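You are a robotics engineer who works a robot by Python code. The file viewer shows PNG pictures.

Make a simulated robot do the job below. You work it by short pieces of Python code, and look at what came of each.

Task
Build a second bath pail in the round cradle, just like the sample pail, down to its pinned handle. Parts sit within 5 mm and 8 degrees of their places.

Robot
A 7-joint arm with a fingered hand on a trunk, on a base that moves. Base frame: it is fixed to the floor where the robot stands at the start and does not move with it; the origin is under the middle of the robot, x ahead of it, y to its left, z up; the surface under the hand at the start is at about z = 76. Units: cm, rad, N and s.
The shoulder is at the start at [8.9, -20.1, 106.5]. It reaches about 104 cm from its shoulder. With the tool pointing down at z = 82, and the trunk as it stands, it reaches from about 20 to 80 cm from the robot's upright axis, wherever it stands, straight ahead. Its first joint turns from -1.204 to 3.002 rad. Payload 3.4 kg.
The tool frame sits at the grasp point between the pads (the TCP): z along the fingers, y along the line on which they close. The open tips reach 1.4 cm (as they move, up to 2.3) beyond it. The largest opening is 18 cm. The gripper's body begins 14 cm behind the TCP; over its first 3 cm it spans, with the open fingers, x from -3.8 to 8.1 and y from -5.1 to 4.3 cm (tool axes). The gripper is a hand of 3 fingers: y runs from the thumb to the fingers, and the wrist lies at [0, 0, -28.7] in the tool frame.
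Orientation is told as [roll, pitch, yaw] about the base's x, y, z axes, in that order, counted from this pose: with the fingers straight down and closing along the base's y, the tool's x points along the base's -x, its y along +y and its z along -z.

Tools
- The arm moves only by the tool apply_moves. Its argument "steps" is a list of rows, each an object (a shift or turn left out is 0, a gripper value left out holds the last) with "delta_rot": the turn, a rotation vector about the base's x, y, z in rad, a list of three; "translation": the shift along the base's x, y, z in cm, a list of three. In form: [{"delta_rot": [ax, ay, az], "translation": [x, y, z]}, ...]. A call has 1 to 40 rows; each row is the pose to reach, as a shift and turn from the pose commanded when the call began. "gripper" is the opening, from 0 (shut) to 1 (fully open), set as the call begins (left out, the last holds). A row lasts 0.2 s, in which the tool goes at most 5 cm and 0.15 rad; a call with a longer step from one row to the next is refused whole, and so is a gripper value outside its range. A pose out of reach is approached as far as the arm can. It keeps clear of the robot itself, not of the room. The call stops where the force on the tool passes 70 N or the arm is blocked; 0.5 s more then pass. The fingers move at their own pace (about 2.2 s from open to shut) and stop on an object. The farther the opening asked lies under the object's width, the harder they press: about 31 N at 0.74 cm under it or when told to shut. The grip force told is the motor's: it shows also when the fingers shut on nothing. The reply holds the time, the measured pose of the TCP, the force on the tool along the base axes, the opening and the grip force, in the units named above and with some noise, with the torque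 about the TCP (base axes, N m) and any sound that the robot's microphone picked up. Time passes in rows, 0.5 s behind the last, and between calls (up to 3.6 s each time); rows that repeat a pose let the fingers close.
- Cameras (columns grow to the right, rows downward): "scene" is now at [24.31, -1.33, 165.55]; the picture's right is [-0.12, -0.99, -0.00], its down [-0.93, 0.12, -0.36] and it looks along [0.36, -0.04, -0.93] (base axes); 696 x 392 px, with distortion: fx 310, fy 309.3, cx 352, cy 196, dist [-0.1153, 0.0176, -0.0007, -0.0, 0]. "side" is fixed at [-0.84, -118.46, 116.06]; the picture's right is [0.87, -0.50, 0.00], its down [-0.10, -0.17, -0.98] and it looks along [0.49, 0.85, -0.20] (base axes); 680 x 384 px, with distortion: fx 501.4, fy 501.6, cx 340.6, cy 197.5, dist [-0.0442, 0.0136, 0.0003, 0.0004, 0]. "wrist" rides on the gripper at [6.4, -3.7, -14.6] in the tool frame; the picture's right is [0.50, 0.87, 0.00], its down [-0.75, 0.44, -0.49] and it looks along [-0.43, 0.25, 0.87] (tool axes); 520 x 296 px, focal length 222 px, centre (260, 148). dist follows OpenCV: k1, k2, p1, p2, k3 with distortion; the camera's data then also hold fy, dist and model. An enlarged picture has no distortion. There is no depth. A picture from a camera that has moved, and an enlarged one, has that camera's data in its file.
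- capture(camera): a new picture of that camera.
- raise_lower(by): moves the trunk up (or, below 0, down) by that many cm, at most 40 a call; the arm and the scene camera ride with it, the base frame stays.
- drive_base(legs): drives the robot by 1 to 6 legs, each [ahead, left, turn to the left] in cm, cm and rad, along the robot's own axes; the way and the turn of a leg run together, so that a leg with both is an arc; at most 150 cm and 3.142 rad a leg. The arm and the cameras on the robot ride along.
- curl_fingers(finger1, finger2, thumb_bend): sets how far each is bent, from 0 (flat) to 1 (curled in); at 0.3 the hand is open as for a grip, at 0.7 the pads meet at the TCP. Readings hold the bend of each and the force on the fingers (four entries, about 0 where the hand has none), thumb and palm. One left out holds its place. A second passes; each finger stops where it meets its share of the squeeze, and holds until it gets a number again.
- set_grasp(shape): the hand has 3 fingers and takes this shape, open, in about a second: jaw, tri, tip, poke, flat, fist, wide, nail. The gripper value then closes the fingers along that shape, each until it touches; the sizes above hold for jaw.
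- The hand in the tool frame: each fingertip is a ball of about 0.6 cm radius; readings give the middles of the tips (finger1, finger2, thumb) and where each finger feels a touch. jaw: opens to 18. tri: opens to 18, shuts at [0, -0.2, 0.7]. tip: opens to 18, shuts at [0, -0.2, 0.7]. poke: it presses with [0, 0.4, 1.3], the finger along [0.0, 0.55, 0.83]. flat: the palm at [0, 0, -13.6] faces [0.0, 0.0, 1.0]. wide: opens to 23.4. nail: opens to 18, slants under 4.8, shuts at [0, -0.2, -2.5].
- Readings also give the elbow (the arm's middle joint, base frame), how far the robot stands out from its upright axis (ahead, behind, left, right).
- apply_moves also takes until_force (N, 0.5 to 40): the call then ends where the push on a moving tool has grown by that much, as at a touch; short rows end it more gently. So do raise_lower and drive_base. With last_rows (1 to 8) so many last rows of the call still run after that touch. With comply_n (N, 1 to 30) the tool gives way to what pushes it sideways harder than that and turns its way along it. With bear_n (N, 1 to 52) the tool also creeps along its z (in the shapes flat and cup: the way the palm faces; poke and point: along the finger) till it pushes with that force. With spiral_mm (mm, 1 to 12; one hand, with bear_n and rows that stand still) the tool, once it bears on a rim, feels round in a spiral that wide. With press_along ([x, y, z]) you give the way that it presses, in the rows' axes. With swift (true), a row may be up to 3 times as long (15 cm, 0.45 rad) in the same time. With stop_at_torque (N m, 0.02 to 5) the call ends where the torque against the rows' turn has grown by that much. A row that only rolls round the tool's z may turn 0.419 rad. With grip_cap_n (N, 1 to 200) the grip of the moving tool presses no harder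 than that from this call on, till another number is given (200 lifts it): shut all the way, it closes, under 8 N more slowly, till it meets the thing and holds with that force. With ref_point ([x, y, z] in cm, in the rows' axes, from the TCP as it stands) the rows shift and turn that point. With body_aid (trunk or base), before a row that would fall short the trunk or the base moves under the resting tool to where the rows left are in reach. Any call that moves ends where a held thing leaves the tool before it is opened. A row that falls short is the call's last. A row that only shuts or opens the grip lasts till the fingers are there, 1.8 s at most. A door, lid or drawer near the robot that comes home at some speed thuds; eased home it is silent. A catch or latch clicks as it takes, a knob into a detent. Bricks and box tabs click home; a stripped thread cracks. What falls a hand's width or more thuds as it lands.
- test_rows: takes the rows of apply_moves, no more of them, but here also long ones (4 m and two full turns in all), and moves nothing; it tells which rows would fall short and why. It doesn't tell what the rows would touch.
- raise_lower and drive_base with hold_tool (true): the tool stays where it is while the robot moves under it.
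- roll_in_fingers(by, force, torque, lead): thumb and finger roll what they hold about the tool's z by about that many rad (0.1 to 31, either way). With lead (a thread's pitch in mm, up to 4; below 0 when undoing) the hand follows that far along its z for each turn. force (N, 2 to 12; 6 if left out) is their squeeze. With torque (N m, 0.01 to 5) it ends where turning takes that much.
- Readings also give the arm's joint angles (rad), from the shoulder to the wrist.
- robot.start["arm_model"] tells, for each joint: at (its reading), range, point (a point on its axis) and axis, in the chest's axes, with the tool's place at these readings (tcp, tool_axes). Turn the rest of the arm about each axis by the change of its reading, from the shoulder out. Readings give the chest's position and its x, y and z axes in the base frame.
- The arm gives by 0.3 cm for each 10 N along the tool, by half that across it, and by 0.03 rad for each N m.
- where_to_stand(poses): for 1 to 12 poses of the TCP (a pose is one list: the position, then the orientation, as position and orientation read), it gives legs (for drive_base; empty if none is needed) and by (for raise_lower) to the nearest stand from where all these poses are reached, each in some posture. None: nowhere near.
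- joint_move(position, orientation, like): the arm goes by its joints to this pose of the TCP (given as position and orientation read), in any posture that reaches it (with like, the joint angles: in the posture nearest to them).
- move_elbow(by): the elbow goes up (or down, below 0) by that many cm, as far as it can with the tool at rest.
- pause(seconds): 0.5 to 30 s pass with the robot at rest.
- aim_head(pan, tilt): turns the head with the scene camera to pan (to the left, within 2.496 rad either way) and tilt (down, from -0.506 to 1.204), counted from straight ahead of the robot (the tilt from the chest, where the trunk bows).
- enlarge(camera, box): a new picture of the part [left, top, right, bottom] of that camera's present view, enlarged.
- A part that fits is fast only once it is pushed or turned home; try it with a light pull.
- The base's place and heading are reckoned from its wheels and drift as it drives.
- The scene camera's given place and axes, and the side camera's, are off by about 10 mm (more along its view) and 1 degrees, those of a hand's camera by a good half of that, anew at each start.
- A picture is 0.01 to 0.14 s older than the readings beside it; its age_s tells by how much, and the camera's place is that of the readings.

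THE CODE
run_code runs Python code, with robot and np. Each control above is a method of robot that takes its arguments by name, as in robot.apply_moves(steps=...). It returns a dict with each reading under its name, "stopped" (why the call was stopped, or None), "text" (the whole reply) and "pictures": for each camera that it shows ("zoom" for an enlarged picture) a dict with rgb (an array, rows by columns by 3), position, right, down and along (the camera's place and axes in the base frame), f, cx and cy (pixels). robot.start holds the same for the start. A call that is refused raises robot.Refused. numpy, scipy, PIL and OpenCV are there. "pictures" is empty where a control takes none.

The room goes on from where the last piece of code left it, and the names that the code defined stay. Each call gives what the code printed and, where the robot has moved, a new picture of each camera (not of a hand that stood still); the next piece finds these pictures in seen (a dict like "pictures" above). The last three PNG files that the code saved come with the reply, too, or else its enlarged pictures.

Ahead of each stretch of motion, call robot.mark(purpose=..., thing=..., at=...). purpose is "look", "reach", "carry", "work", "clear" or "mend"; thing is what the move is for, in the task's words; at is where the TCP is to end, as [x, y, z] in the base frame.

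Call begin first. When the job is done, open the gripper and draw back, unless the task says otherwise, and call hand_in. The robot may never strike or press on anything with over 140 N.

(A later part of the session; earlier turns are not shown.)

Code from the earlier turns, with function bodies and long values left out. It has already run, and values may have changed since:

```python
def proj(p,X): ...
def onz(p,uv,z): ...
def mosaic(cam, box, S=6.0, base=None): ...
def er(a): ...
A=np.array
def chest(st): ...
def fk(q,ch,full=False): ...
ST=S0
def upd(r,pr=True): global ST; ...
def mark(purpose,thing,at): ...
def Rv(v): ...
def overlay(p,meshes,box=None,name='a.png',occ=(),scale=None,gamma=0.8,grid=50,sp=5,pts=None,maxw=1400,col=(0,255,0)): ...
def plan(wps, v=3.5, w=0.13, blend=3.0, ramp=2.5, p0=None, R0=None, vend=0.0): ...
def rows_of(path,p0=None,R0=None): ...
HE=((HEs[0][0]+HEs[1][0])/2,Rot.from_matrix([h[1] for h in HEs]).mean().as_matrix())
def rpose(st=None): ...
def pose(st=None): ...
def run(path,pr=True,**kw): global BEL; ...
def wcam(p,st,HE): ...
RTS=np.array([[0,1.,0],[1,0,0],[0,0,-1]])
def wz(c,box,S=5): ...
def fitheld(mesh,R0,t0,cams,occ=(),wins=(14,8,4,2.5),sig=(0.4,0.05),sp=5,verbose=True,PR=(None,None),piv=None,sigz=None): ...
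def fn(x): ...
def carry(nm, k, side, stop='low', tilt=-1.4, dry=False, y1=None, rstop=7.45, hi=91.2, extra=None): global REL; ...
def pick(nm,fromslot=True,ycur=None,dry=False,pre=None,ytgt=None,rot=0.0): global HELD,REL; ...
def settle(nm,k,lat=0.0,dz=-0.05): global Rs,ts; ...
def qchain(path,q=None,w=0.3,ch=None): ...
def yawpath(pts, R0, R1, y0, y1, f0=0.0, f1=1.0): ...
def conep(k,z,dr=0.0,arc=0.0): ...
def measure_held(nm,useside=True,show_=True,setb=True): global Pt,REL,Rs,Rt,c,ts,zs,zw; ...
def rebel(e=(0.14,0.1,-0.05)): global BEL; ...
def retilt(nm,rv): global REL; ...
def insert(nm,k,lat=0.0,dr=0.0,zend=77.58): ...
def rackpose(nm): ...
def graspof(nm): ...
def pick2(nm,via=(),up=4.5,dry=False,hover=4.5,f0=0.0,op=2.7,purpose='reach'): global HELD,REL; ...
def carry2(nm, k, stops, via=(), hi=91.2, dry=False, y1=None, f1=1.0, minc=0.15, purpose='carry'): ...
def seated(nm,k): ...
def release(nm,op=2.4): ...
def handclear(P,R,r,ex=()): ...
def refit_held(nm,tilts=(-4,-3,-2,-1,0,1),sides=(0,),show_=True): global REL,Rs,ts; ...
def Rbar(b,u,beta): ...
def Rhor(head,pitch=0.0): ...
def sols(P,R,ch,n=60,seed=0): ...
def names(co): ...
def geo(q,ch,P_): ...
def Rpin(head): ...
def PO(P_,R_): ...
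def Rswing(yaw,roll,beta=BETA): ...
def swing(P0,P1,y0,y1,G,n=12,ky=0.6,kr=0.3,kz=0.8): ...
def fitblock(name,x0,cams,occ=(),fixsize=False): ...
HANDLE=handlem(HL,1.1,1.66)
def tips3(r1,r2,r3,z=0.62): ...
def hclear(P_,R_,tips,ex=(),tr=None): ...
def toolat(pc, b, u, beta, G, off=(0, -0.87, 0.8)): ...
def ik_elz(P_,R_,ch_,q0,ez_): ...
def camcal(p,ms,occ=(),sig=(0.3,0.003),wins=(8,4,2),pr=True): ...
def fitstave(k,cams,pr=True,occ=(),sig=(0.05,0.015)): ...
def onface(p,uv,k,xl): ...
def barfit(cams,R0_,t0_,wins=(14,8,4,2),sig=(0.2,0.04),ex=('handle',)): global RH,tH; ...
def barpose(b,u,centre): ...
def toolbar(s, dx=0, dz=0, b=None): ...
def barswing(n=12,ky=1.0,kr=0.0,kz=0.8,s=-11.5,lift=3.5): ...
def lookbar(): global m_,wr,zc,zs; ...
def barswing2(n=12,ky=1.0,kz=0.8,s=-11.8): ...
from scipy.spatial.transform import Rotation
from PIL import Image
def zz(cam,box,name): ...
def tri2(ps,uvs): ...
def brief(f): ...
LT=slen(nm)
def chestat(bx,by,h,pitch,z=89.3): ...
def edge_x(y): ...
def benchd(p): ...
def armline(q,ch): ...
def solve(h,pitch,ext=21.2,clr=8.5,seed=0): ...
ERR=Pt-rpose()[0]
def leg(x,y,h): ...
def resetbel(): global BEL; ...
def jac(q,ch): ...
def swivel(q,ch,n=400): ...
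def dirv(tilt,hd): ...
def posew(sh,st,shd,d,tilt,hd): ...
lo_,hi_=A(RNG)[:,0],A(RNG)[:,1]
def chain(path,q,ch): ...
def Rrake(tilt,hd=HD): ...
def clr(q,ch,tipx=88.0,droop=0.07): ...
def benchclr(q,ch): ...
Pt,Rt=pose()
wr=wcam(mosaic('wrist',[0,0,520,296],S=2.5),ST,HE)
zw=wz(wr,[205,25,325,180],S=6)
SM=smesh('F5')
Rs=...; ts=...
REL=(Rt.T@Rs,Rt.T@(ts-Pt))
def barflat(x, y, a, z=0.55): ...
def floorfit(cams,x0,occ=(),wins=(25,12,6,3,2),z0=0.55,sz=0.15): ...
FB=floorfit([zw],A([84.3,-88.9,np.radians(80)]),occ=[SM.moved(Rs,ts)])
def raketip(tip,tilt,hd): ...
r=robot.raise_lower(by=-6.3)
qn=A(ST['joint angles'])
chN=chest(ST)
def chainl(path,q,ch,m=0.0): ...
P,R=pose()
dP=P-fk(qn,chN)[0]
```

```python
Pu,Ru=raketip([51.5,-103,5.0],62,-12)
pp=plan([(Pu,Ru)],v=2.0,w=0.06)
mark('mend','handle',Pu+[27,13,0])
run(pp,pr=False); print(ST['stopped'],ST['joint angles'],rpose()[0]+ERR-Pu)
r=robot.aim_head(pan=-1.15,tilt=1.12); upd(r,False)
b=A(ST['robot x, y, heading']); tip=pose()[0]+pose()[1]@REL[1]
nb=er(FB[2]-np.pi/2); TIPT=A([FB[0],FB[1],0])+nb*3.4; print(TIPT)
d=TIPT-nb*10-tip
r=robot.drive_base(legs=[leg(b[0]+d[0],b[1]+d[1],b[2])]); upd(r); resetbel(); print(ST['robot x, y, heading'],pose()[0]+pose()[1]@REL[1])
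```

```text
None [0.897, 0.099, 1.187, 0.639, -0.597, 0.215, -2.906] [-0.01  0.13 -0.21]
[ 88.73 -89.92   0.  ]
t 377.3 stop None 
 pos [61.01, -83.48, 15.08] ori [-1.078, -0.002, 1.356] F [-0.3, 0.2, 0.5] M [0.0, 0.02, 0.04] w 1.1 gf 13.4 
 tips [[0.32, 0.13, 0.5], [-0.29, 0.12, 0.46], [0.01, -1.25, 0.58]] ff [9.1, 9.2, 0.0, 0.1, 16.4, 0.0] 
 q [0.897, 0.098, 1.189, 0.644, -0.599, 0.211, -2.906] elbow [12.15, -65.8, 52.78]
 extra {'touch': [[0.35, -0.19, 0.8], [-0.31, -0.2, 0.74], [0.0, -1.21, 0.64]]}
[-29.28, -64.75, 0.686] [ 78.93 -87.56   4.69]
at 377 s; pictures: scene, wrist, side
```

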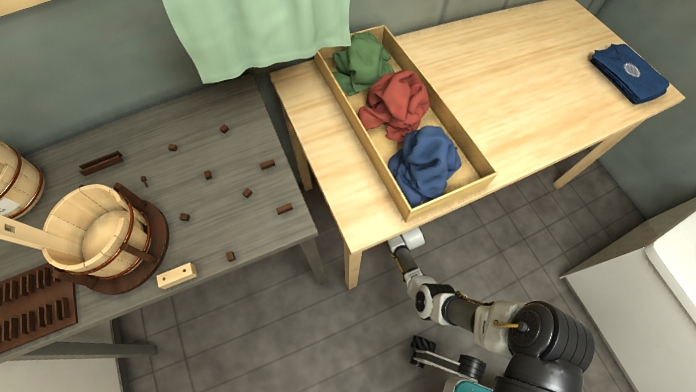

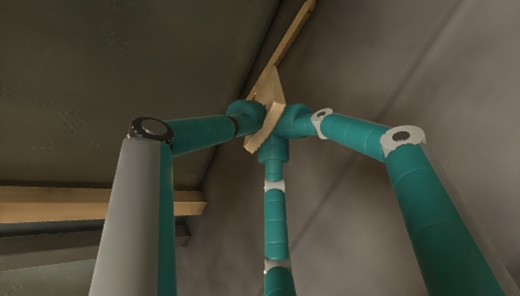

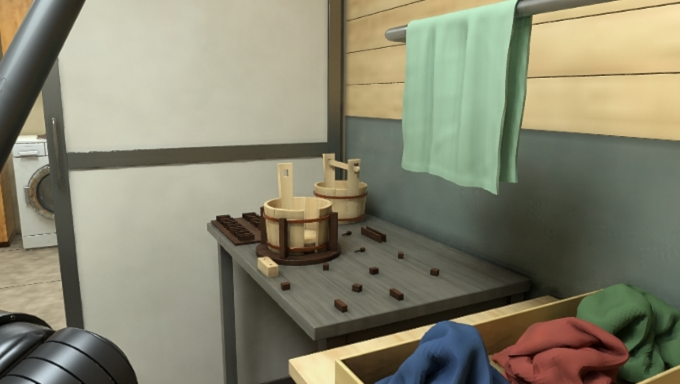

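```python
def lookrake(box=(200,0,335,180),fitbar=True,wins=(25,12,6,3,2),x0=None):
    global wr,zw,Rs,ts,FB,Pt,Rt,REL
    Pt,Rt=pose()
    wr=wcam(mosaic('wrist',[0,0,520,296],S=1.5),ST,HE)
    zw=wz(wr,list(box),S=6)
    Rs,ts=fitheld(SM,Rt@REL[0],Pt+Rt@REL[1],[zw],occ=[],wins=(10,5,3,2),sig=(0.1,0.04),sigz=0.1,PR=(Pt,Rt),piv=[0,0,LT-1])
    REL=(Rt.T@Rs,Rt.T@(ts-Pt))
    print('in hand',REL[1],np.degrees(Rotation.from_matrix(REL[0]@RTS).as_rotvec()),'tip',ts,'lowest',SM.moved(Rs,ts).V[:,2].min().round(2))
    if fitbar: FB=floorfit([zw],FB[:3] if x0 is None else x0,occ=[SM.moved(Rs,ts)],wins=wins,sz=0.3); print('bar',FB,np.degrees(FB[2]).round(1))
    overlay(zw,[SM.moved(Rs,ts),HANDLE.moved(*barflat(*FB))],name='a.png',maxw=900,gamma=0.6)
lookrake()
g=armline(A(ST['joint angles']),chest(ST)); print(g[2:], min(benchd(g[2]+t*(g[3]-g[2])) for t in np.linspace(0,1,30)))
scm=mosaic('scene',[330,160,620,392],S=4); 
pts=[g[2]+t*(g[3]-g[2]) for t in np.linspace(0,1,9)]+[A([edge_x(y),y,z]) for y in (-50,-60,-70,-80,-90,-100) for z in (75.2,72.2)]
im=scm['rgb'].copy()
import cv2
for u,v in proj(scm,A(pts)): cv2.circle(im,(int(u),int(v)),3,(255,0,255),-1)
Image.fromarray(im).save('b.png')
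```

```text
n [325] med 0.25 in1px 0.90
in hand [-0.36  0.47 20.73] [-3.4  -1.25  1.11] tip [ 78.95 -87.49   4.68] lowest 4.34
n [303] med 0.22 in1px 0.86
bar [ 86.17 -89.31   1.31  -0.38] 75.3
a.png box [0, 0, 810, 1080] scale 0.926
(array([ -2.13, -68.65,  88.53]), array([  9.3 , -64.08,  52.05]), array([ 11.98, -65.71,  52.71]), array([ 36.07, -78.09,  29.05])) 24.099345778676646
at 377 s; pictures: a.png, b.png
```

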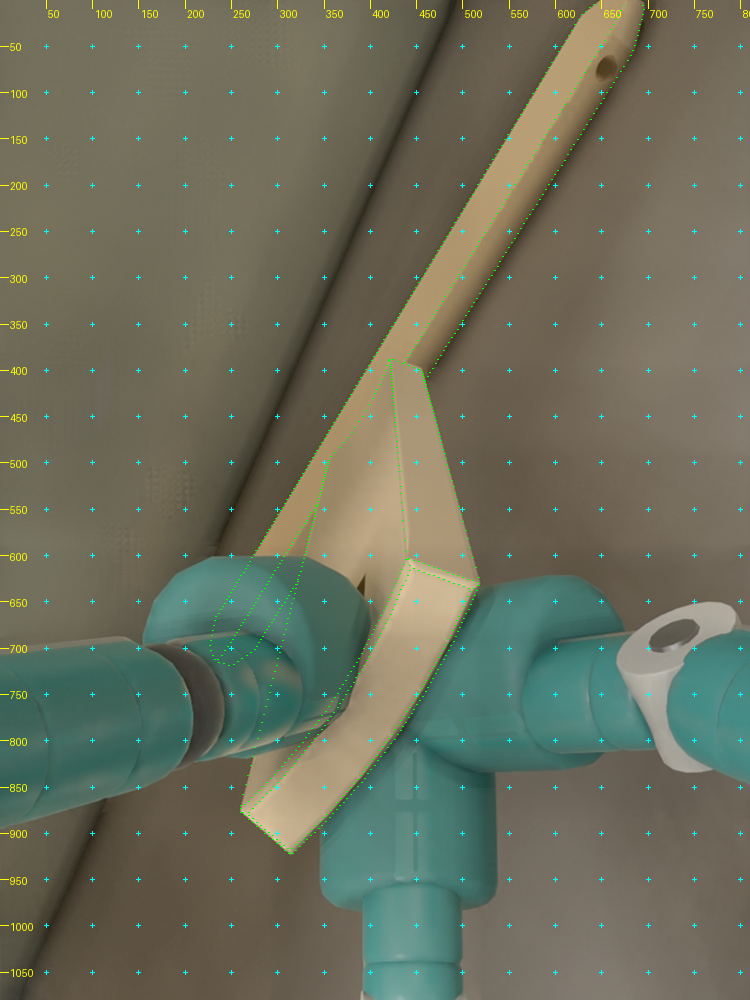

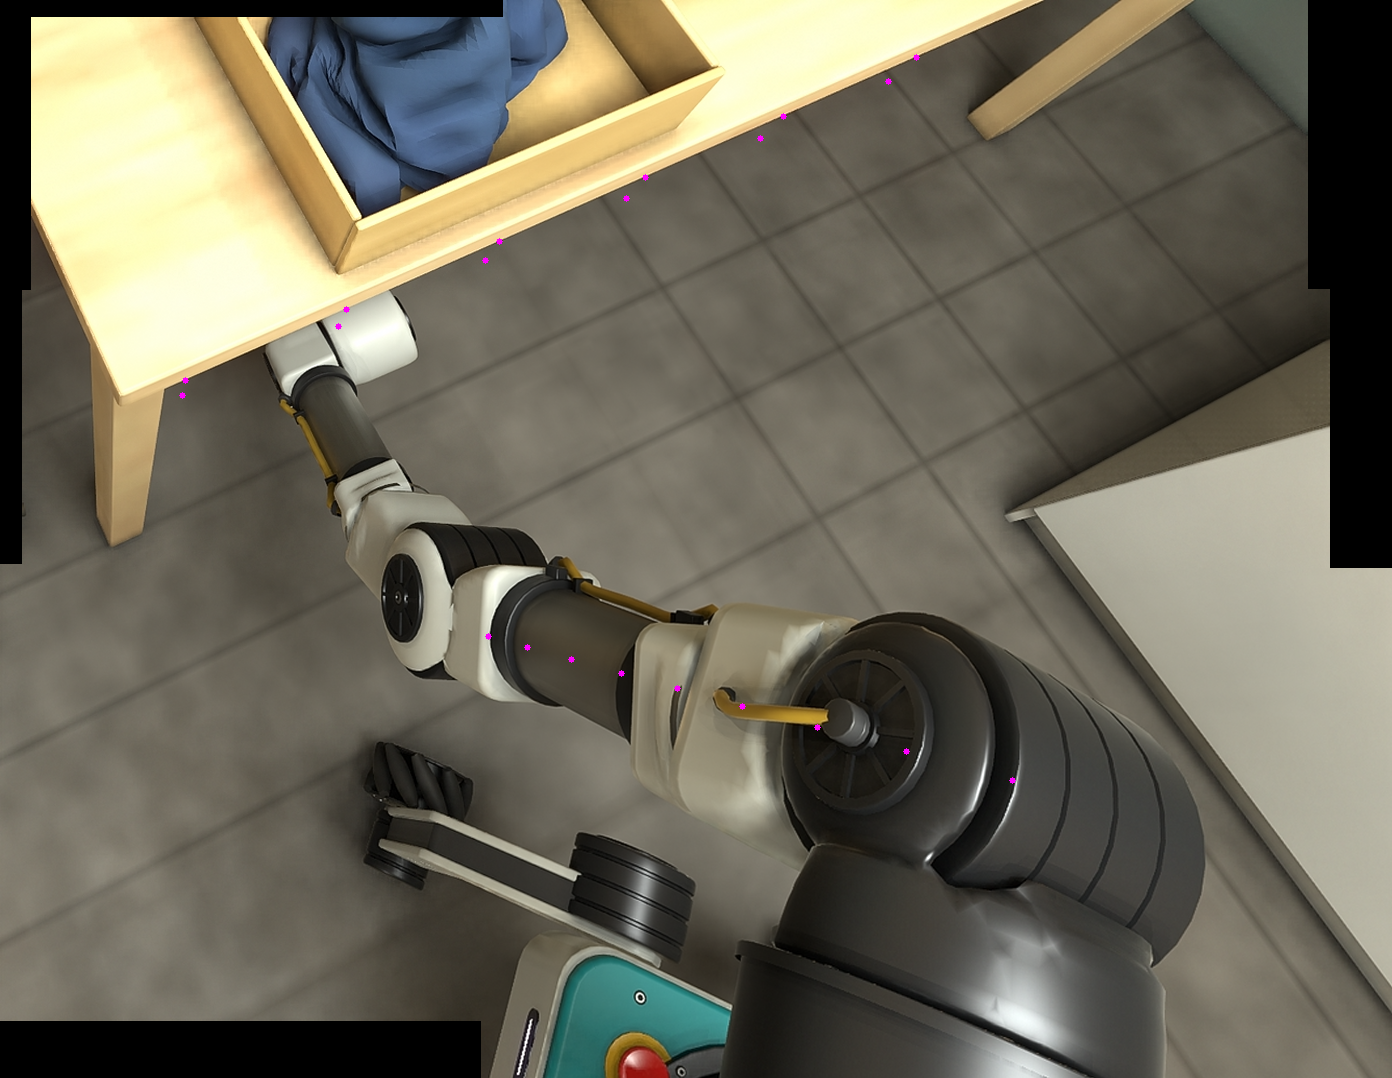

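```python
FBa=floorfit([zw],FB[:3],occ=[SM.moved(Rs,ts)],sz=0.02); print(FBa)
print('wall',onz(zw,(490,0),0),onz(zw,(375,280),0),onz(zw,(238,595),0))
FB=FBa
b=A(ST['robot x, y, heading']); nb=er(FB[2]-np.pi/2)
d=A([FB[0],FB[1],0])+nb*2.2-ts; print(d)
mark('mend','handle',pose()[0]+[d[0],d[1],0])
r=robot.drive_base(legs=[leg(b[0]+d[0],b[1]+d[1],b[2])]); upd(r); resetbel(); print(ST['robot x, y, heading'])
lookrake(box=(200,0,345,180),fitbar=False)
g=armline(A(ST['joint angles']),chest(ST)); print(min(benchd(g[2]+t*(g[3]-g[2])) for t in np.linspace(0,1,30)))
```

```text
n [161] med 0.09 in1px 0.86
[ 86.33 -89.99   1.31   0.55]
wall [  91.33 -101.02    0.  ] [ 91.28 -92.2    0.  ] [ 91.69 -80.78   0.  ]
[ 9.51 -3.05 -4.68]
t 379.0 stop None 
 pos [70.41, -86.47, 15.04] ori [-1.078, -0.002, 1.356] F [0.1, -0.1, -1.7] M [0.02, 0.05, -0.01] w 1.1 gf 13.4 
 tips [[0.32, 0.13, 0.5], [-0.29, 0.12, 0.46], [0.01, -1.25, 0.58]] ff [9.1, 9.2, 0.0, 0.1, 16.4, 0.0] 
 q [0.897, 0.099, 1.189, 0.641, -0.597, 0.213, -2.906] elbow [21.35, -68.68, 52.66]
 extra {'touch': [[0.36, -0.22, 0.83], [-0.32, -0.22, 0.7], [0.05, -1.18, 0.59]]}
[-19.74, -67.45, 0.69]
n [423] med 0.32 in1px 0.94
in hand [-0.31  0.43 20.72] [-3.29 -1.14  1.1 ] tip [ 88.35 -90.53   4.68] lowest 4.34
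a.png box [0, 0, 870, 1080] scale 0.926
14.98451606089247
at 379 s; pictures: scene, wrist, side, a.png
```

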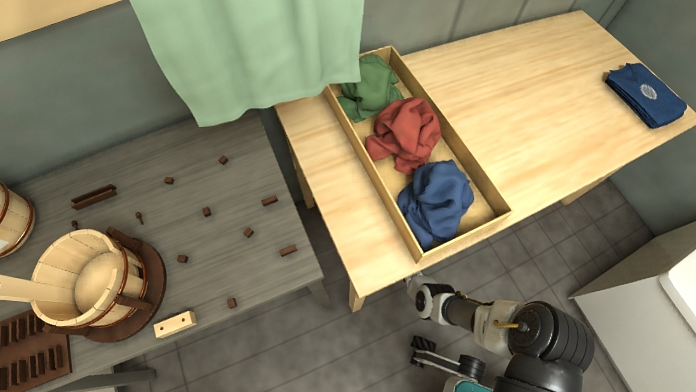

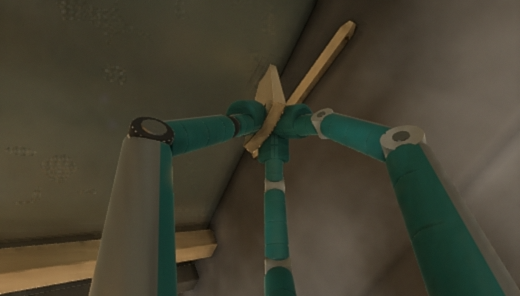

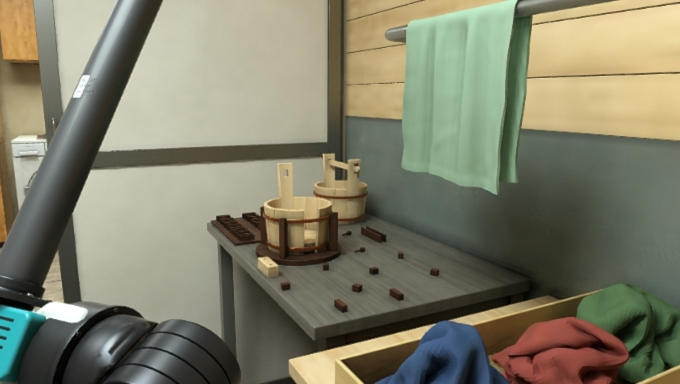

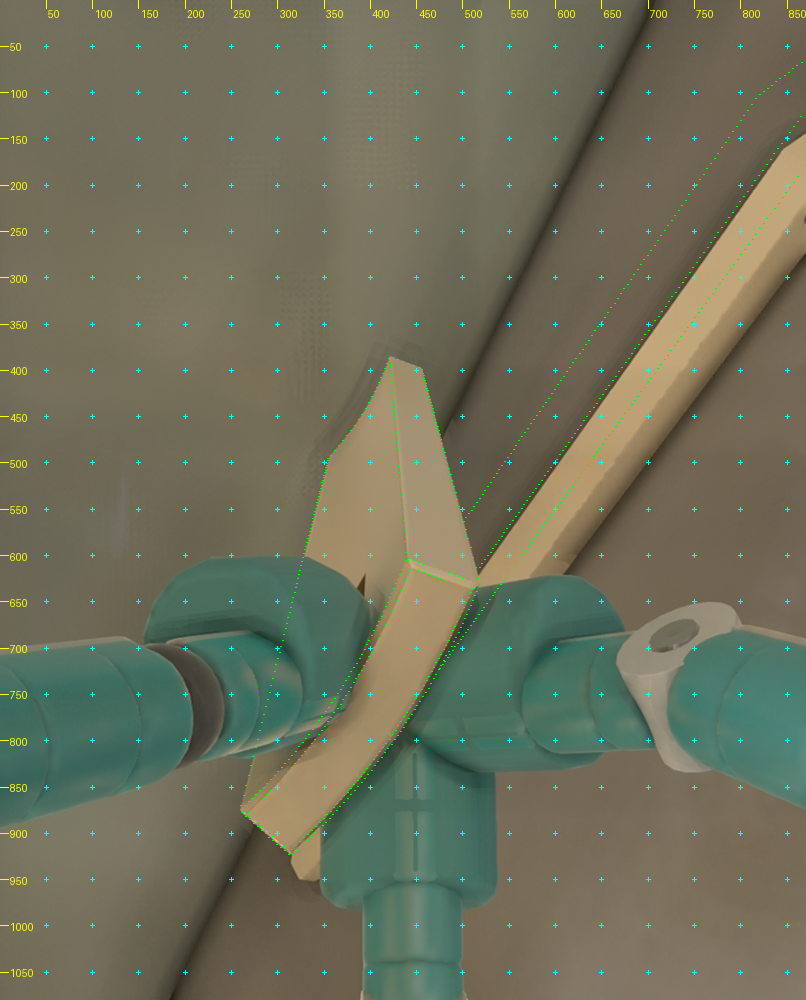

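```python
zw=wz(wr,[225,5,375,175],S=6)
for sz in (0.02,1.0):
    FBa=floorfit([zw],A([84.7,-88.9,1.314]),occ=[SM.moved(Rs,ts)],sz=sz,wins=(20,10,5,3,2)); print(FBa)
    if sz==0.02: FB=FBa
overlay(zw,[SM.moved(Rs,ts),HANDLE.moved(*barflat(*FB))],name='a.png',maxw=900,gamma=0.6)
print('wall',onz(wr,(316*1.5,1),0),onz(wr,(282*1.5,69*1.5),0),onz(wr,(211*1.5,222*1.5),0))
nb=er(FB[2]-np.pi/2); print('tip from bar: across',(ts-[FB[0],FB[1],0])@nb,'along',(ts-[FB[0],FB[1],0])@er(FB[2]))
```

```text
n [319] med 0.20 in1px 0.90
[ 84.77 -88.84   1.31   0.54]
n [315] med 0.22 in1px 0.80
[ 85.59 -89.22   1.31  -0.33]
a.png box [0, 0, 900, 1020] scale 0.980
wall [  91.17 -103.87    0.  ] [ 91.9  -92.57   0.  ] [ 92.5  -57.43   0.  ]
tip from bar: across 3.8909701150494342 along -0.7220476659645075
at 379 s; pictures: a.png
```

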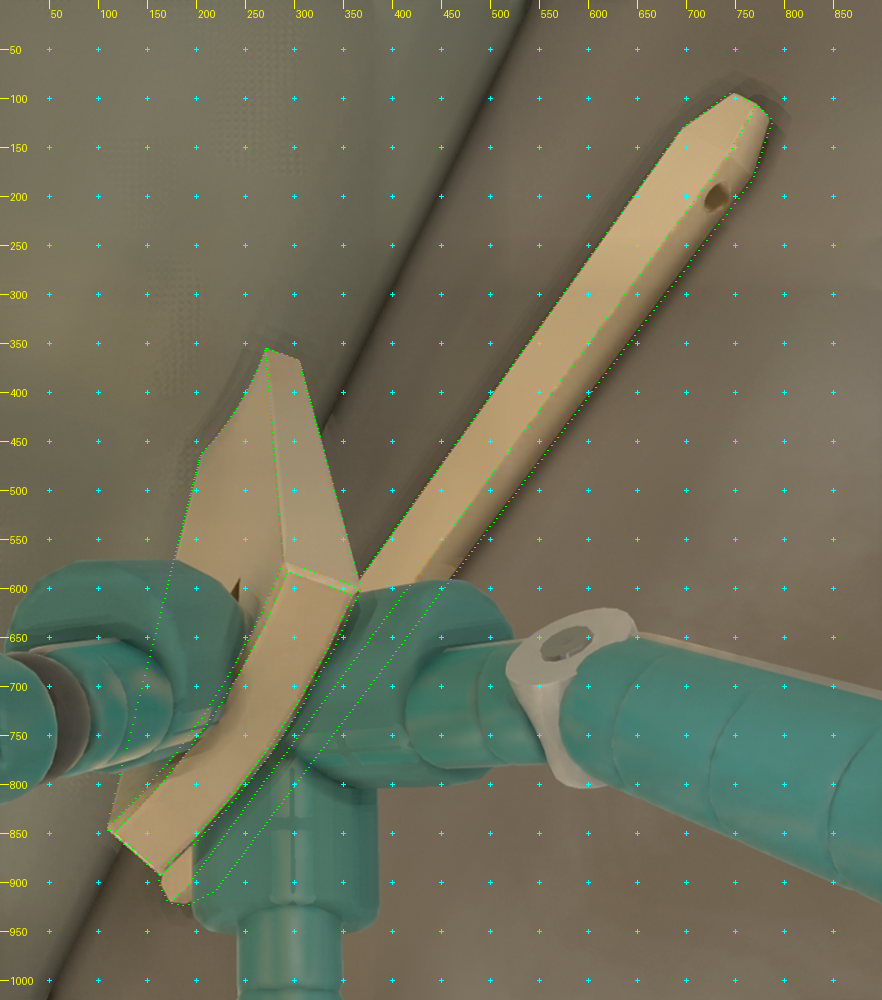

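```python
T0=A([FB[0],FB[1],0])+nb*3.3
Pk,Rk=raketip(T0+[0,0,0.4],55.5,-14)
print(SM.moved(Rk@REL[0],Pk+Rk@REL[1]).V[:,2].min())
pp=plan([(Pk+[0,0,0.9],Rk,1.2),(Pk,Rk,0.45)],v=1.2,w=0.04,blend=0.3,ramp=1.5)
qn=A(ST['joint angles']); chN=chest(ST); dP=pose()[0]-fk(qn,chN)[0]
q_=chainl([(a-dP,b_) for a,b_ in pp],qn,chN)[-1]; g=armline(q_,chN); print(q_,min(benchd(g[2]+t*(g[3]-g[2])) for t in np.linspace(0,1,30)))
t=robot.test_rows(steps=rows_of(pp))['text']; print(t)
if 'every row' in t:
    mark('mend','handle',Pk)
    run(pp+[pp[-1]]*2); print(ST.get('mean force'),rpose()[0]+ERR-Pk)
    resetbel()
    lookrake(box=(225,5,375,175),fitbar=True,wins=(10,5,3,2))
```

```text
0.09351427775686683
[ 1.01  0.15  1.33  0.53 -0.67  0.13 -3.  ] 12.371877507980425
every row is in reach
fingertips at the last pose, as now bent (base frame): [[71.6, -85.7, 12.3], [71.7, -85.1, 12.3], [72.4, -85.6, 13.3]]
t 380.6 stop None 
 pos [71.36, -85.35, 12.69] ori [-0.97, -0.001, 1.326] F [-0.1, 0.4, -0.2] M [0.01, 0.02, -0.02] w 1.1 gf 13.8 
 tips [[0.32, 0.13, 0.5], [-0.29, 0.12, 0.46], [0.01, -1.25, 0.58]] ff [9.1, 9.3, 0.0, 0.1, 16.5, 0.0] 
 q [1.018, 0.15, 1.377, 0.504, -0.735, 0.159, -2.981] elbow [25.49, -68.26, 54.99]
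 extra {'mean force': [0.18, 0.3, -0.67], 'touch': [[0.28, -0.28, 0.73], [-0.28, -0.19, 0.68], [0.01, -1.17, 0.61]], "joints allow a turn about the tool's z of": [6.283, 0.0]}
[0.18, 0.3, -0.67] [0.04 0.02 0.02]
n [437] med 0.36 in1px 0.94
in hand [-0.29  0.41 20.73] [-3.23 -1.08  1.02] tip [ 88.03 -89.68   0.46] lowest 0.15
n [298] med 0.21 in1px 0.85
bar [ 85.75 -88.43   1.31  -0.19] 75.3
a.png box [0, 0, 900, 1020] scale 0.980
at 381 s; pictures: scene, wrist, side, a.png
```

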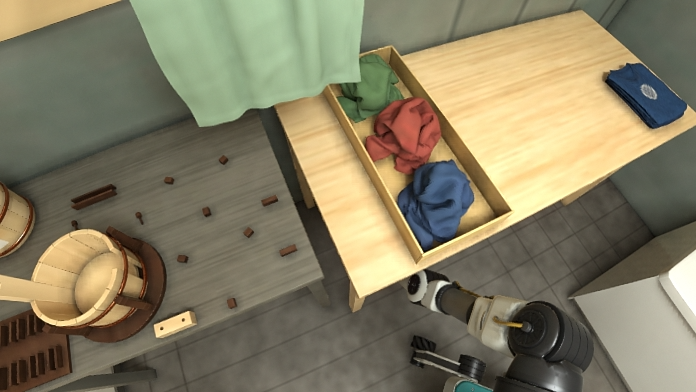

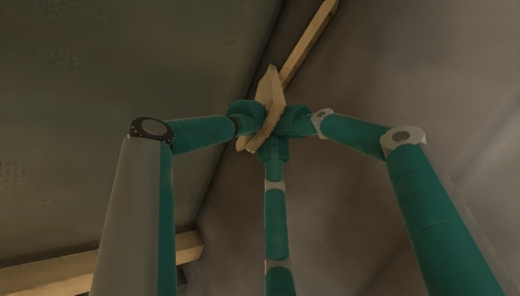

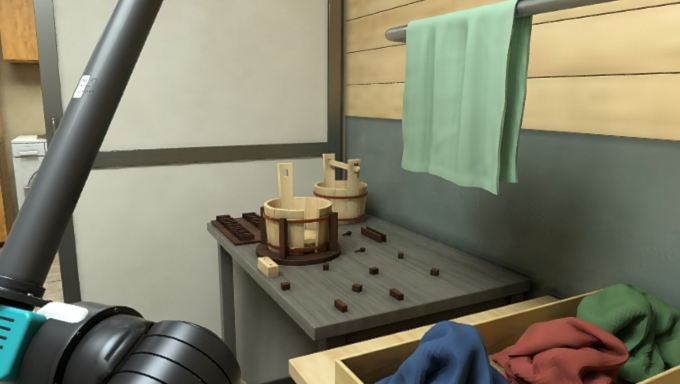

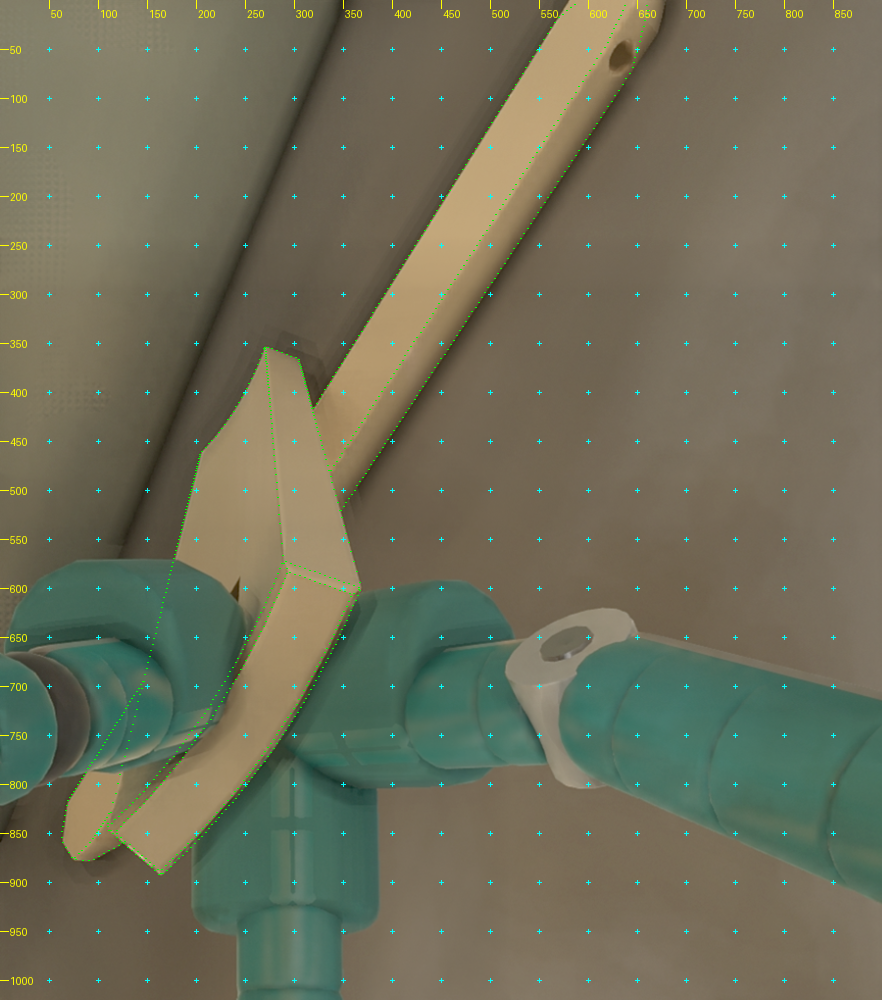

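```python
RELf=(REL[0].copy(),REL[1].copy())
T1=ts+A([0.2,0.3,-1.0])
Pk,Rk=raketip(T1,53.8,-14)
pp=plan([(Pk,Rk)],v=0.45,w=0.02,ramp=1.0)
qn=A(ST['joint angles']); chN=chest(ST); dP=pose()[0]-fk(qn,chN)[0]
q_=chainl([(a-dP,b_) for a,b_ in pp],qn,chN)[-1]; g=armline(q_,chN); print(q_,min(benchd(g[2]+t*(g[3]-g[2])) for t in np.linspace(0,1,30)))
t=robot.test_rows(steps=rows_of(pp))['text']; print(t)
if 'every row' in t:
    mark('mend','handle',Pk)
    run(pp+[pp[-1]]); print(ST.get('mean force'),rpose()[0]+ERR-Pk)
    resetbel()
    lookrake(box=(225,0,375,170),fitbar=True,wins=(10,5,3,2))
```

```text
[ 1.06  0.18  1.47  0.45 -0.82  0.15 -3.  ] 10.809892875295432
every row is in reach
fingertips at the last pose, as now bent (base frame): [[72.1, -85.5, 11.8], [72.3, -84.9, 11.8], [73.0, -85.4, 12.8]]
t 381.9 stop None 
 pos [72.02, -85.11, 12.3] ori [-0.942, 0.002, 1.325] F [0.5, -0.3, 0.2] M [-0.01, -0.05, 0.0] w 1.11 gf 14.2 
 tips [[0.32, 0.13, 0.5], [-0.29, 0.12, 0.46], [0.01, -1.25, 0.58]] ff [9.2, 9.2, 0.1, 0.0, 16.8, 0.0] 
 q [1.068, 0.185, 1.503, 0.438, -0.859, 0.164, -2.998] elbow [27.35, -68.37, 55.43]
 extra {'touch': [[0.21, -0.22, 0.56], [-0.17, -0.16, 0.65], [-0.07, -1.04, 0.65]], "joints allow a turn about the tool's z of": [6.283, 0.0]}
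None [0.09 0.03 0.09]
n [396] med 0.34 in1px 0.94
in hand [-0.3  -0.42 20.77] [-0.82 -1.1   1.1 ] tip [ 88.86 -89.52   0.24] lowest -0.07
n [184] med 0.38 in1px 0.85
bar [ 87.96 -90.51   1.31  -2.06] 75.1
a.png box [0, 0, 900, 1020] scale 0.980
at 382 s; pictures: scene, wrist, side, a.png
```

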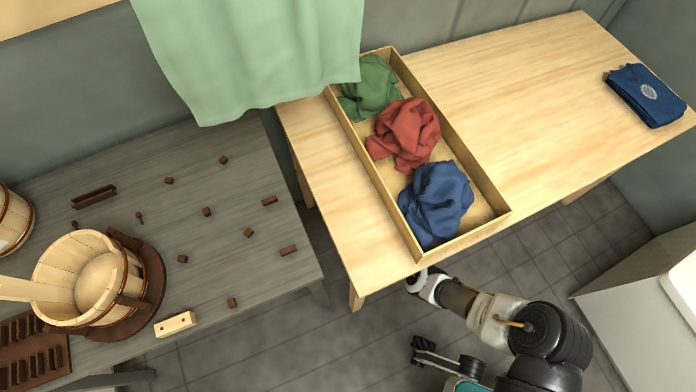

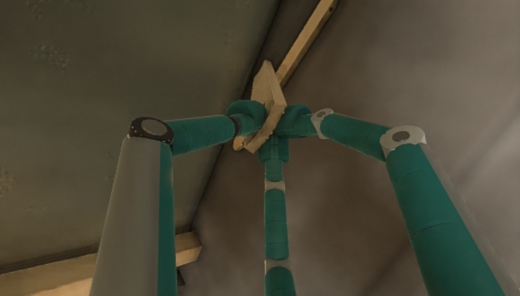

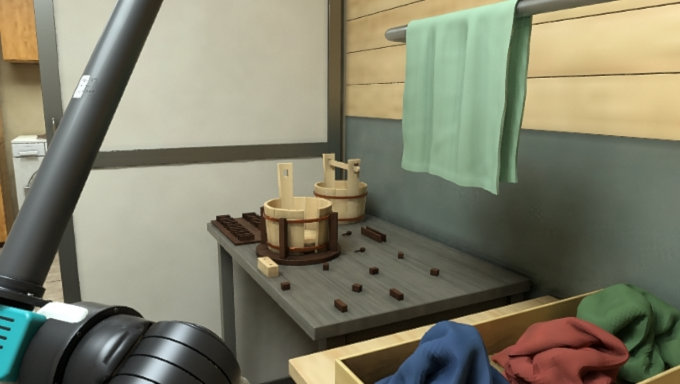

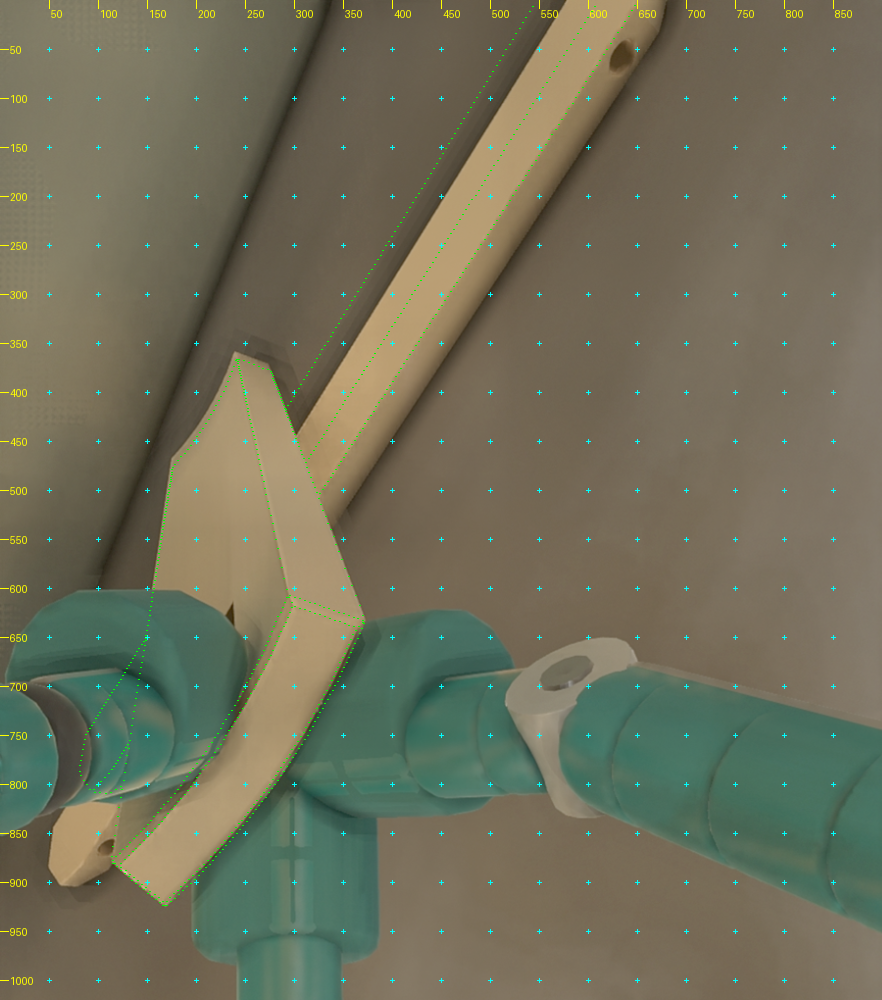

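```python
FB=floorfit([zw],A([84.77,-88.84,1.314]),occ=[SM.moved(Rs,ts)],sz=0.02,wins=(20,10,5,3,2)); print(FB)
nb=er(FB[2]-np.pi/2); print('tip from bar: across',(ts-[FB[0],FB[1],0])@nb,'along',(ts-[FB[0],FB[1],0])@er(FB[2]))
b=A(ST['robot x, y, heading']); d=-nb*15
mark('mend','handle',pose()[0]+d)
r=robot.drive_base(legs=[leg(b[0]+d[0],b[1]+d[1],b[2])]); upd(r); resetbel(); print(ST['robot x, y, heading'])
def lookrake2():
    global FB
    lookrake(box=(215,0,375,175),fitbar=False)
    hd_=np.arctan2(-Rs[1,2],-Rs[0,2]); c0=ts-er(hd_)*2.6
    best=None
    FB=floorfit([zw],A([c0[0],c0[1],hd_+np.pi/2]),occ=[SM.moved(Rs,ts)],sz=0.02,wins=(40,25,12,6,3,2))
    nb_=er(FB[2]-np.pi/2); print('bar',FB,np.degrees(FB[2]-hd_-np.pi/2).round(1),'across',(ts-[FB[0],FB[1],0])@nb_,'along',(ts-[FB[0],FB[1],0])@er(FB[2]))
    overlay(zw,[SM.moved(Rs,ts),HANDLE.moved(*barflat(*FB))],name='a.png',maxw=900,gamma=0.6)
lookrake2()
```

```text
n [346] med 0.19 in1px 0.93
[ 84.89 -88.77   1.31   0.56]
tip from bar: across 4.026986791173274 along 0.2829897759838491
t 383.7 stop None 
 pos [57.48, -81.23, 12.19] ori [-0.941, 0.001, 1.327] F [-0.6, -0.2, -0.2] M [-0.01, 0.01, -0.04] w 1.12 gf 15.2 
 tips [[0.32, 0.13, 0.5], [-0.29, 0.12, 0.46], [0.01, -1.25, 0.58]] ff [10.7, 11.5, 0.1, 0.0, 20.0, 0.0] 
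 q [1.068, 0.187, 1.501, 0.436, -0.86, 0.161, -2.995] elbow [12.83, -64.52, 55.39]
 extra {'touch': [[0.21, -0.19, 0.64], [-0.16, -0.24, 0.63], [0.03, -1.15, 0.59]]}
[-34.37, -64.12, 0.686]
n [334] med 0.27 in1px 0.92
in hand [ 0.03 -0.79 20.76] [ 0.22 -0.23  1.07] tip [ 74.44 -85.97   0.42] lowest 0.1
a.png box [0, 0, 960, 1050] scale 0.938
n [5] med 0.08 in1px 0.80
bar [ 72.26 -85.39   1.46   0.55] 7.5 across 2.225382015258387 along -0.33611057021545265
a.png box [0, 0, 960, 1050] scale 0.938
at 384 s; pictures: scene, wrist, side, a.png
```

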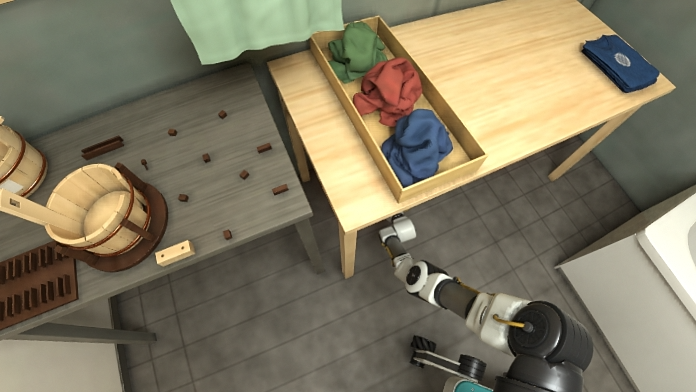

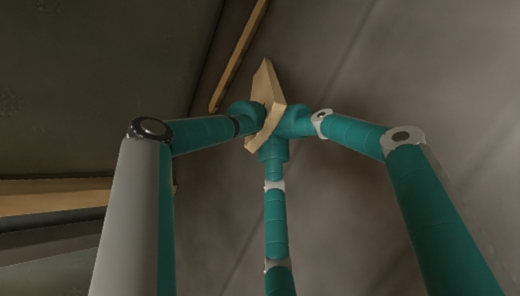

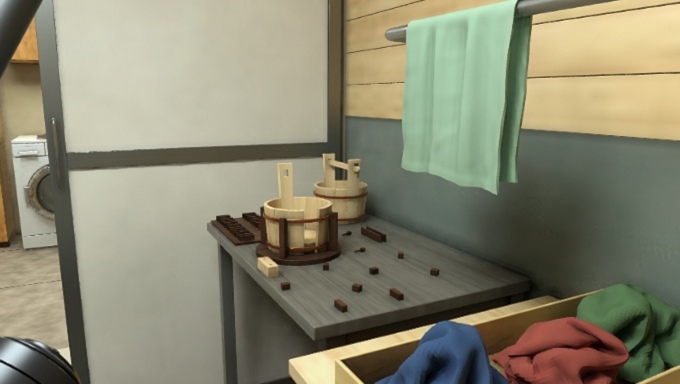

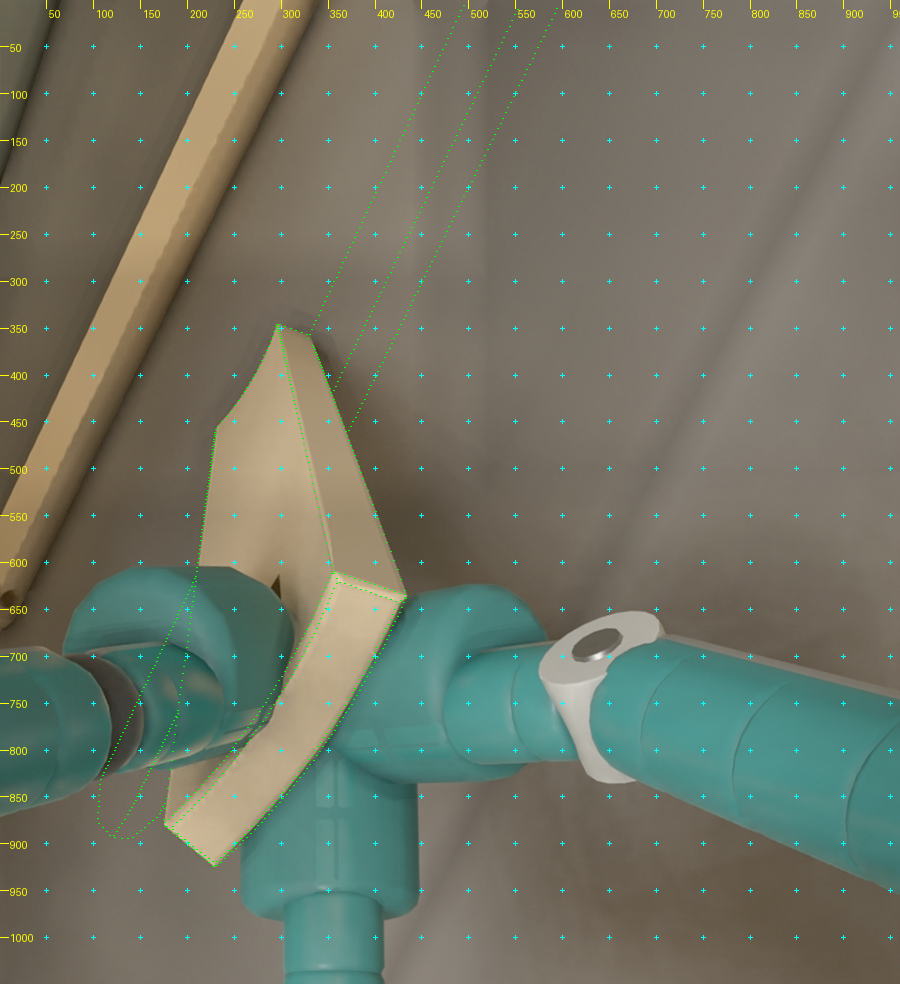

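```python
zb=wz(wr,[190,0,300,125],S=6)
FB=floorfit([zb],A([84.3,-88.7,1.314]),occ=[SM.moved(Rs,ts)],sz=0.02,wins=(40,25,12,6,3,2)); print(FB,np.degrees(FB[2]))
overlay(zb,[HANDLE.moved(*barflat(*FB))],name='a.png',maxw=700,gamma=0.6)
print(onz(zb,((214-190)*6,112*6),0.55))
qn=A(ST['joint angles']); chN=chest(ST); dP=pose()[0]-fk(qn,chN)[0]; shN=armline(qn,chN)[2]; print(shN,dP)
REL=(Rv(np.radians([-1.5,-0.5,1.0]))@RTS,A([-0.1,-0.2,20.75]))
P,R=pose()
for tilt in (44,40,36):
  for dy in (-19,-26,-33):
    for dx in (74,77,79):
      Pk,Rk=raketip([shN[0]+dx,shN[1]+dy,0.1],tilt,-14)
      pp=plan([(P+[0,0,2],R),(Pk+[0,0,3],Rk),(Pk,Rk)],v=1.5,w=0.05,blend=0.3); q_=chainl([(a-dP,b_) for a,b_ in pp],qn,chN)[-1]
      print(tilt,dy,dx,q_,np.linalg.norm(fk(q_,chN)[0]+dP-Pk).round(2),clr(q_,chN,87.6))
```

```text
n [138] med 0.04 in1px 1.00
[ 84.13 -88.57   1.36   0.55] 77.96540881572733
a.png box [0, 0, 660, 750] scale 1.061
[ 82.69 -75.81   0.55]
[ -7.14 -67.84  88.58] [ 0.27 -0.56 -0.78]
44 -19 74 [ 0.53  0.25  0.43  1.03 -0.33 -0.45 -2.3 ] 0.0 11.9
44 -19 77 [ 0.62  0.3   0.43  0.91 -0.33 -0.42 -2.32] 0.0 13.1
44 -19 79 [ 0.68  0.32  0.43  0.82 -0.33 -0.39 -2.33] 0.0 13.7
44 -26 74 [ 0.45  0.4   0.36  0.97 -0.19 -0.37 -2.25] 0.0 11.4
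44 -26 77 [ 0.54  0.44  0.32  0.85 -0.17 -0.34 -2.26] 0.0 12.4
44 -26 79 [ 0.61  0.47  0.3   0.74 -0.16 -0.31 -2.28] 0.0 12.8
44 -33 74 [ 0.4   0.53  0.27  0.85 -0.06 -0.25 -2.21] 0.0 10.2
44 -33 77 [ 0.51  0.57  0.2   0.7  -0.   -0.21 -2.24] 0.0 10.8
44 -33 79 [ 0.61  0.6   0.14  0.57  0.05 -0.16 -2.27] 0.0 10.7
40 -19 74 [ 0.53  0.32  0.37  1.08 -0.15 -0.57 -2.39] 0.0 10.9
40 -19 77 [ 0.62  0.36  0.37  0.96 -0.14 -0.54 -2.42] 0.0 12.1
40 -19 79 [ 0.69  0.38  0.36  0.86 -0.13 -0.51 -2.44] 0.0 12.6
40 -26 74 [ 0.44  0.47  0.29  1.02  0.01 -0.49 -2.33] 0.0 10.2
40 -26 77 [ 0.54  0.51  0.25  0.89  0.05 -0.45 -2.37] 0.0 11.2
40 -26 79 [ 0.62  0.53  0.22  0.79  0.07 -0.42 -2.41] 0.0 11.5
40 -33 74 [ 0.39  0.62  0.18  0.91  0.18 -0.36 -2.31] 0.0 8.8
40 -33 77 [ 0.51  0.66  0.1   0.76  0.27 -0.32 -2.37] 0.0 9.3
40 -33 79 [ 0.62  0.68  0.03  0.63  0.35 -0.28 -2.44] 0.0 9.1
36 -19 74 [ 0.56  0.38  0.35  1.09 -0.01 -0.68 -2.47] 0.0 9.8
36 -19 77 [ 0.66  0.41  0.34  0.96  0.   -0.65 -2.5 ] 0.0 10.8
36 -19 79 [ 0.73  0.44  0.33  0.86  0.01 -0.61 -2.53] 0.0 11.2
36 -26 74 [ 0.47  0.53  0.26  1.03  0.17 -0.59 -2.44] 0.0 9.0
36 -26 77 [ 0.58  0.56  0.23  0.89  0.21 -0.56 -2.49] 0.0 9.7
36 -26 79 [ 0.67  0.59  0.19  0.78  0.24 -0.52 -2.53] 0.0 9.9
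36 -33 74 [ 0.41  0.68  0.15  0.92  0.38 -0.46 -2.43] 0.0 7.2
36 -33 77 [ 0.55  0.72  0.06  0.76  0.48 -0.42 -2.52] 0.0 7.5
36 -33 79 [ 0.68  0.73 -0.    0.61  0.57 -0.39 -2.64] 0.0 7.3
at 384 s; pictures: a.png
```

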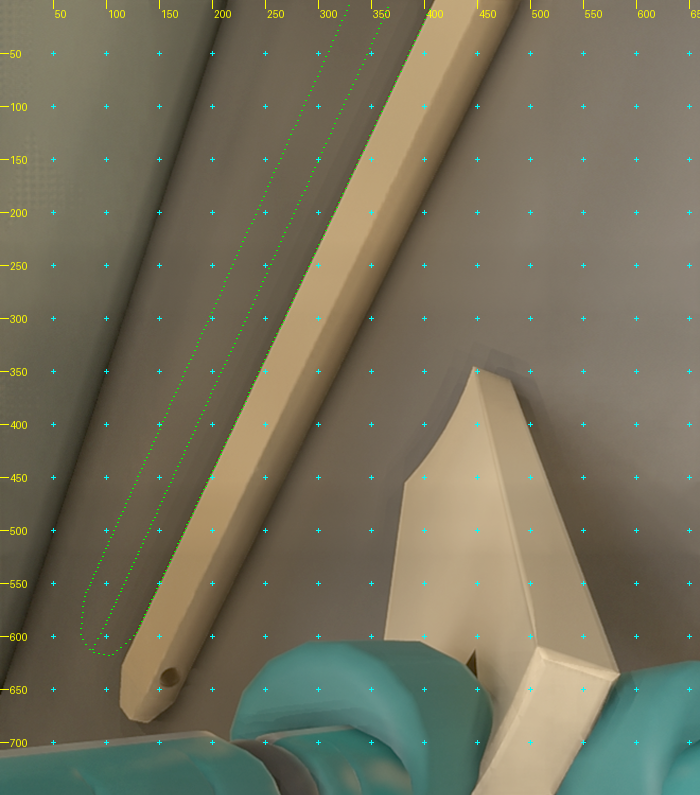

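```python
e=onz(zb,(135,680),0.55); e2=onz(zb,(440,0),0.8); a_=np.arctan2(e[1]-e2[1],e[0]-e2[0]); print(e,e2,np.degrees(a_))
c0=e-er(a_)*12.4
FB=floorfit([zb],A([c0[0],c0[1],a_]),occ=[SM.moved(Rs,ts)],sz=0.02,wins=(10,6,3,2)); print(FB,np.degrees(FB[2]))
overlay(zb,[HANDLE.moved(*barflat(*FB))],name='a.png',maxw=700,gamma=0.6)
nb=er(FB[2]-np.pi/2)
for tilt in (40,36,32,28):
  for dy in (-10,-17):
    for dx in (73,76,78,80):
      Pk,Rk=raketip([shN[0]+dx,shN[1]+dy,0.1],tilt,-12)
      pp=plan([(P+[0,0,2],R),(Pk+[0,0,3],Rk),(Pk,Rk)],v=1.5,w=0.05,blend=0.3); q_=chainl([(a-dP,b_) for a,b_ in pp],qn,chN)[-1]
      print(tilt,dy,dx,q_,np.linalg.norm(fk(q_,chN)[0]+dP-Pk).round(2),clr(q_,chN,FB[0]+2.7))
```

```text
[ 83.01 -75.42   0.55] [ 79.43 -95.3    0.8 ] 79.77529181933633
n [401] med 0.41 in1px 0.92
[ 80.85 -87.82   1.36   0.59] 78.04325793488027
a.png box [0, 0, 660, 750] scale 1.061
40 -10 73 [ 0.6   0.16  0.42  1.14 -0.31 -0.62 -2.43] 0.0 14.7
40 -10 76 [ 0.68  0.2   0.42  1.03 -0.31 -0.6  -2.44] 0.0 16.0
40 -10 78 [ 0.75  0.22  0.44  0.94 -0.31 -0.57 -2.46] 0.0 16.7
40 -10 80 [ 0.82  0.25  0.45  0.84 -0.32 -0.53 -2.48] 0.0 17.1
40 -17 73 [ 0.49  0.31  0.34  1.14 -0.15 -0.58 -2.38] 0.0 14.5
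40 -17 76 [ 0.58  0.35  0.34  1.02 -0.13 -0.56 -2.41] 0.0 15.7
40 -17 78 [ 0.65  0.37  0.33  0.94 -0.12 -0.53 -2.43] 0.0 16.4
40 -17 80 [ 0.72  0.39  0.32  0.83 -0.11 -0.5  -2.45] 0.0 16.7
36 -10 73 [ 0.63  0.22  0.39  1.16 -0.18 -0.74 -2.49] 0.0 13.6
36 -10 76 [ 0.71  0.26  0.39  1.04 -0.18 -0.71 -2.52] 0.0 14.8
36 -10 78 [ 0.78  0.28  0.39  0.94 -0.18 -0.68 -2.53] 0.0 15.3
36 -10 80 [ 0.85  0.3   0.4   0.83 -0.18 -0.64 -2.55] 0.0 15.6
36 -17 73 [ 0.52  0.37  0.32  1.15 -0.01 -0.69 -2.46] 0.0 13.3
36 -17 76 [ 0.61  0.4   0.31  1.03  0.01 -0.66 -2.49] 0.0 14.4
36 -17 78 [ 0.68  0.42  0.3   0.94  0.02 -0.64 -2.52] 0.0 14.9
36 -17 80 [ 0.76  0.44  0.29  0.83  0.03 -0.6  -2.55] 0.0 15.2
32 -10 73 [ 0.67  0.28  0.37  1.15 -0.08 -0.84 -2.55] 0.0 12.3
32 -10 76 [ 0.76  0.31  0.36  1.01 -0.07 -0.8  -2.57] 0.0 13.3
32 -10 78 [ 0.83  0.33  0.36  0.91 -0.07 -0.77 -2.59] 0.0 13.7
32 -10 80 [ 0.91  0.36  0.36  0.79 -0.08 -0.72 -2.61] 0.0 13.7
32 -17 73 [ 0.56  0.42  0.31  1.14  0.1  -0.79 -2.53] 0.0 12.0
32 -17 76 [ 0.67  0.45  0.3   1.01  0.12 -0.76 -2.57] 0.0 12.9
32 -17 78 [ 0.74  0.47  0.28  0.9   0.13 -0.72 -2.6 ] 0.0 13.2
32 -17 80 [ 0.83  0.49  0.26  0.77  0.14 -0.68 -2.64] 0.0 13.1
28 -10 73 [ 0.72  0.33  0.36  1.11  0.01 -0.93 -2.6 ] 0.0 10.7
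28 -10 76 [ 0.83  0.36  0.35  0.96  0.01 -0.88 -2.63] 0.0 11.5
28 -10 78 [ 0.9   0.38  0.34  0.84  0.01 -0.84 -2.65] 0.0 11.6
28 -10 80 [ 0.99  0.41  0.33  0.69  0.01 -0.78 -2.67] 0.0 11.2
28 -17 73 [ 0.63  0.47  0.3   1.09  0.19 -0.88 -2.6 ] 0.0 10.4
28 -17 76 [ 0.74  0.5   0.28  0.94  0.2  -0.83 -2.65] 0.0 11.0
28 -17 78 [ 0.83  0.51  0.26  0.82  0.21 -0.79 -2.68] 0.0 11.0
28 -17 80 [ 0.94  0.54  0.24  0.66  0.22 -0.74 -2.73] 0.0 10.4
at 384 s; pictures: a.png
```

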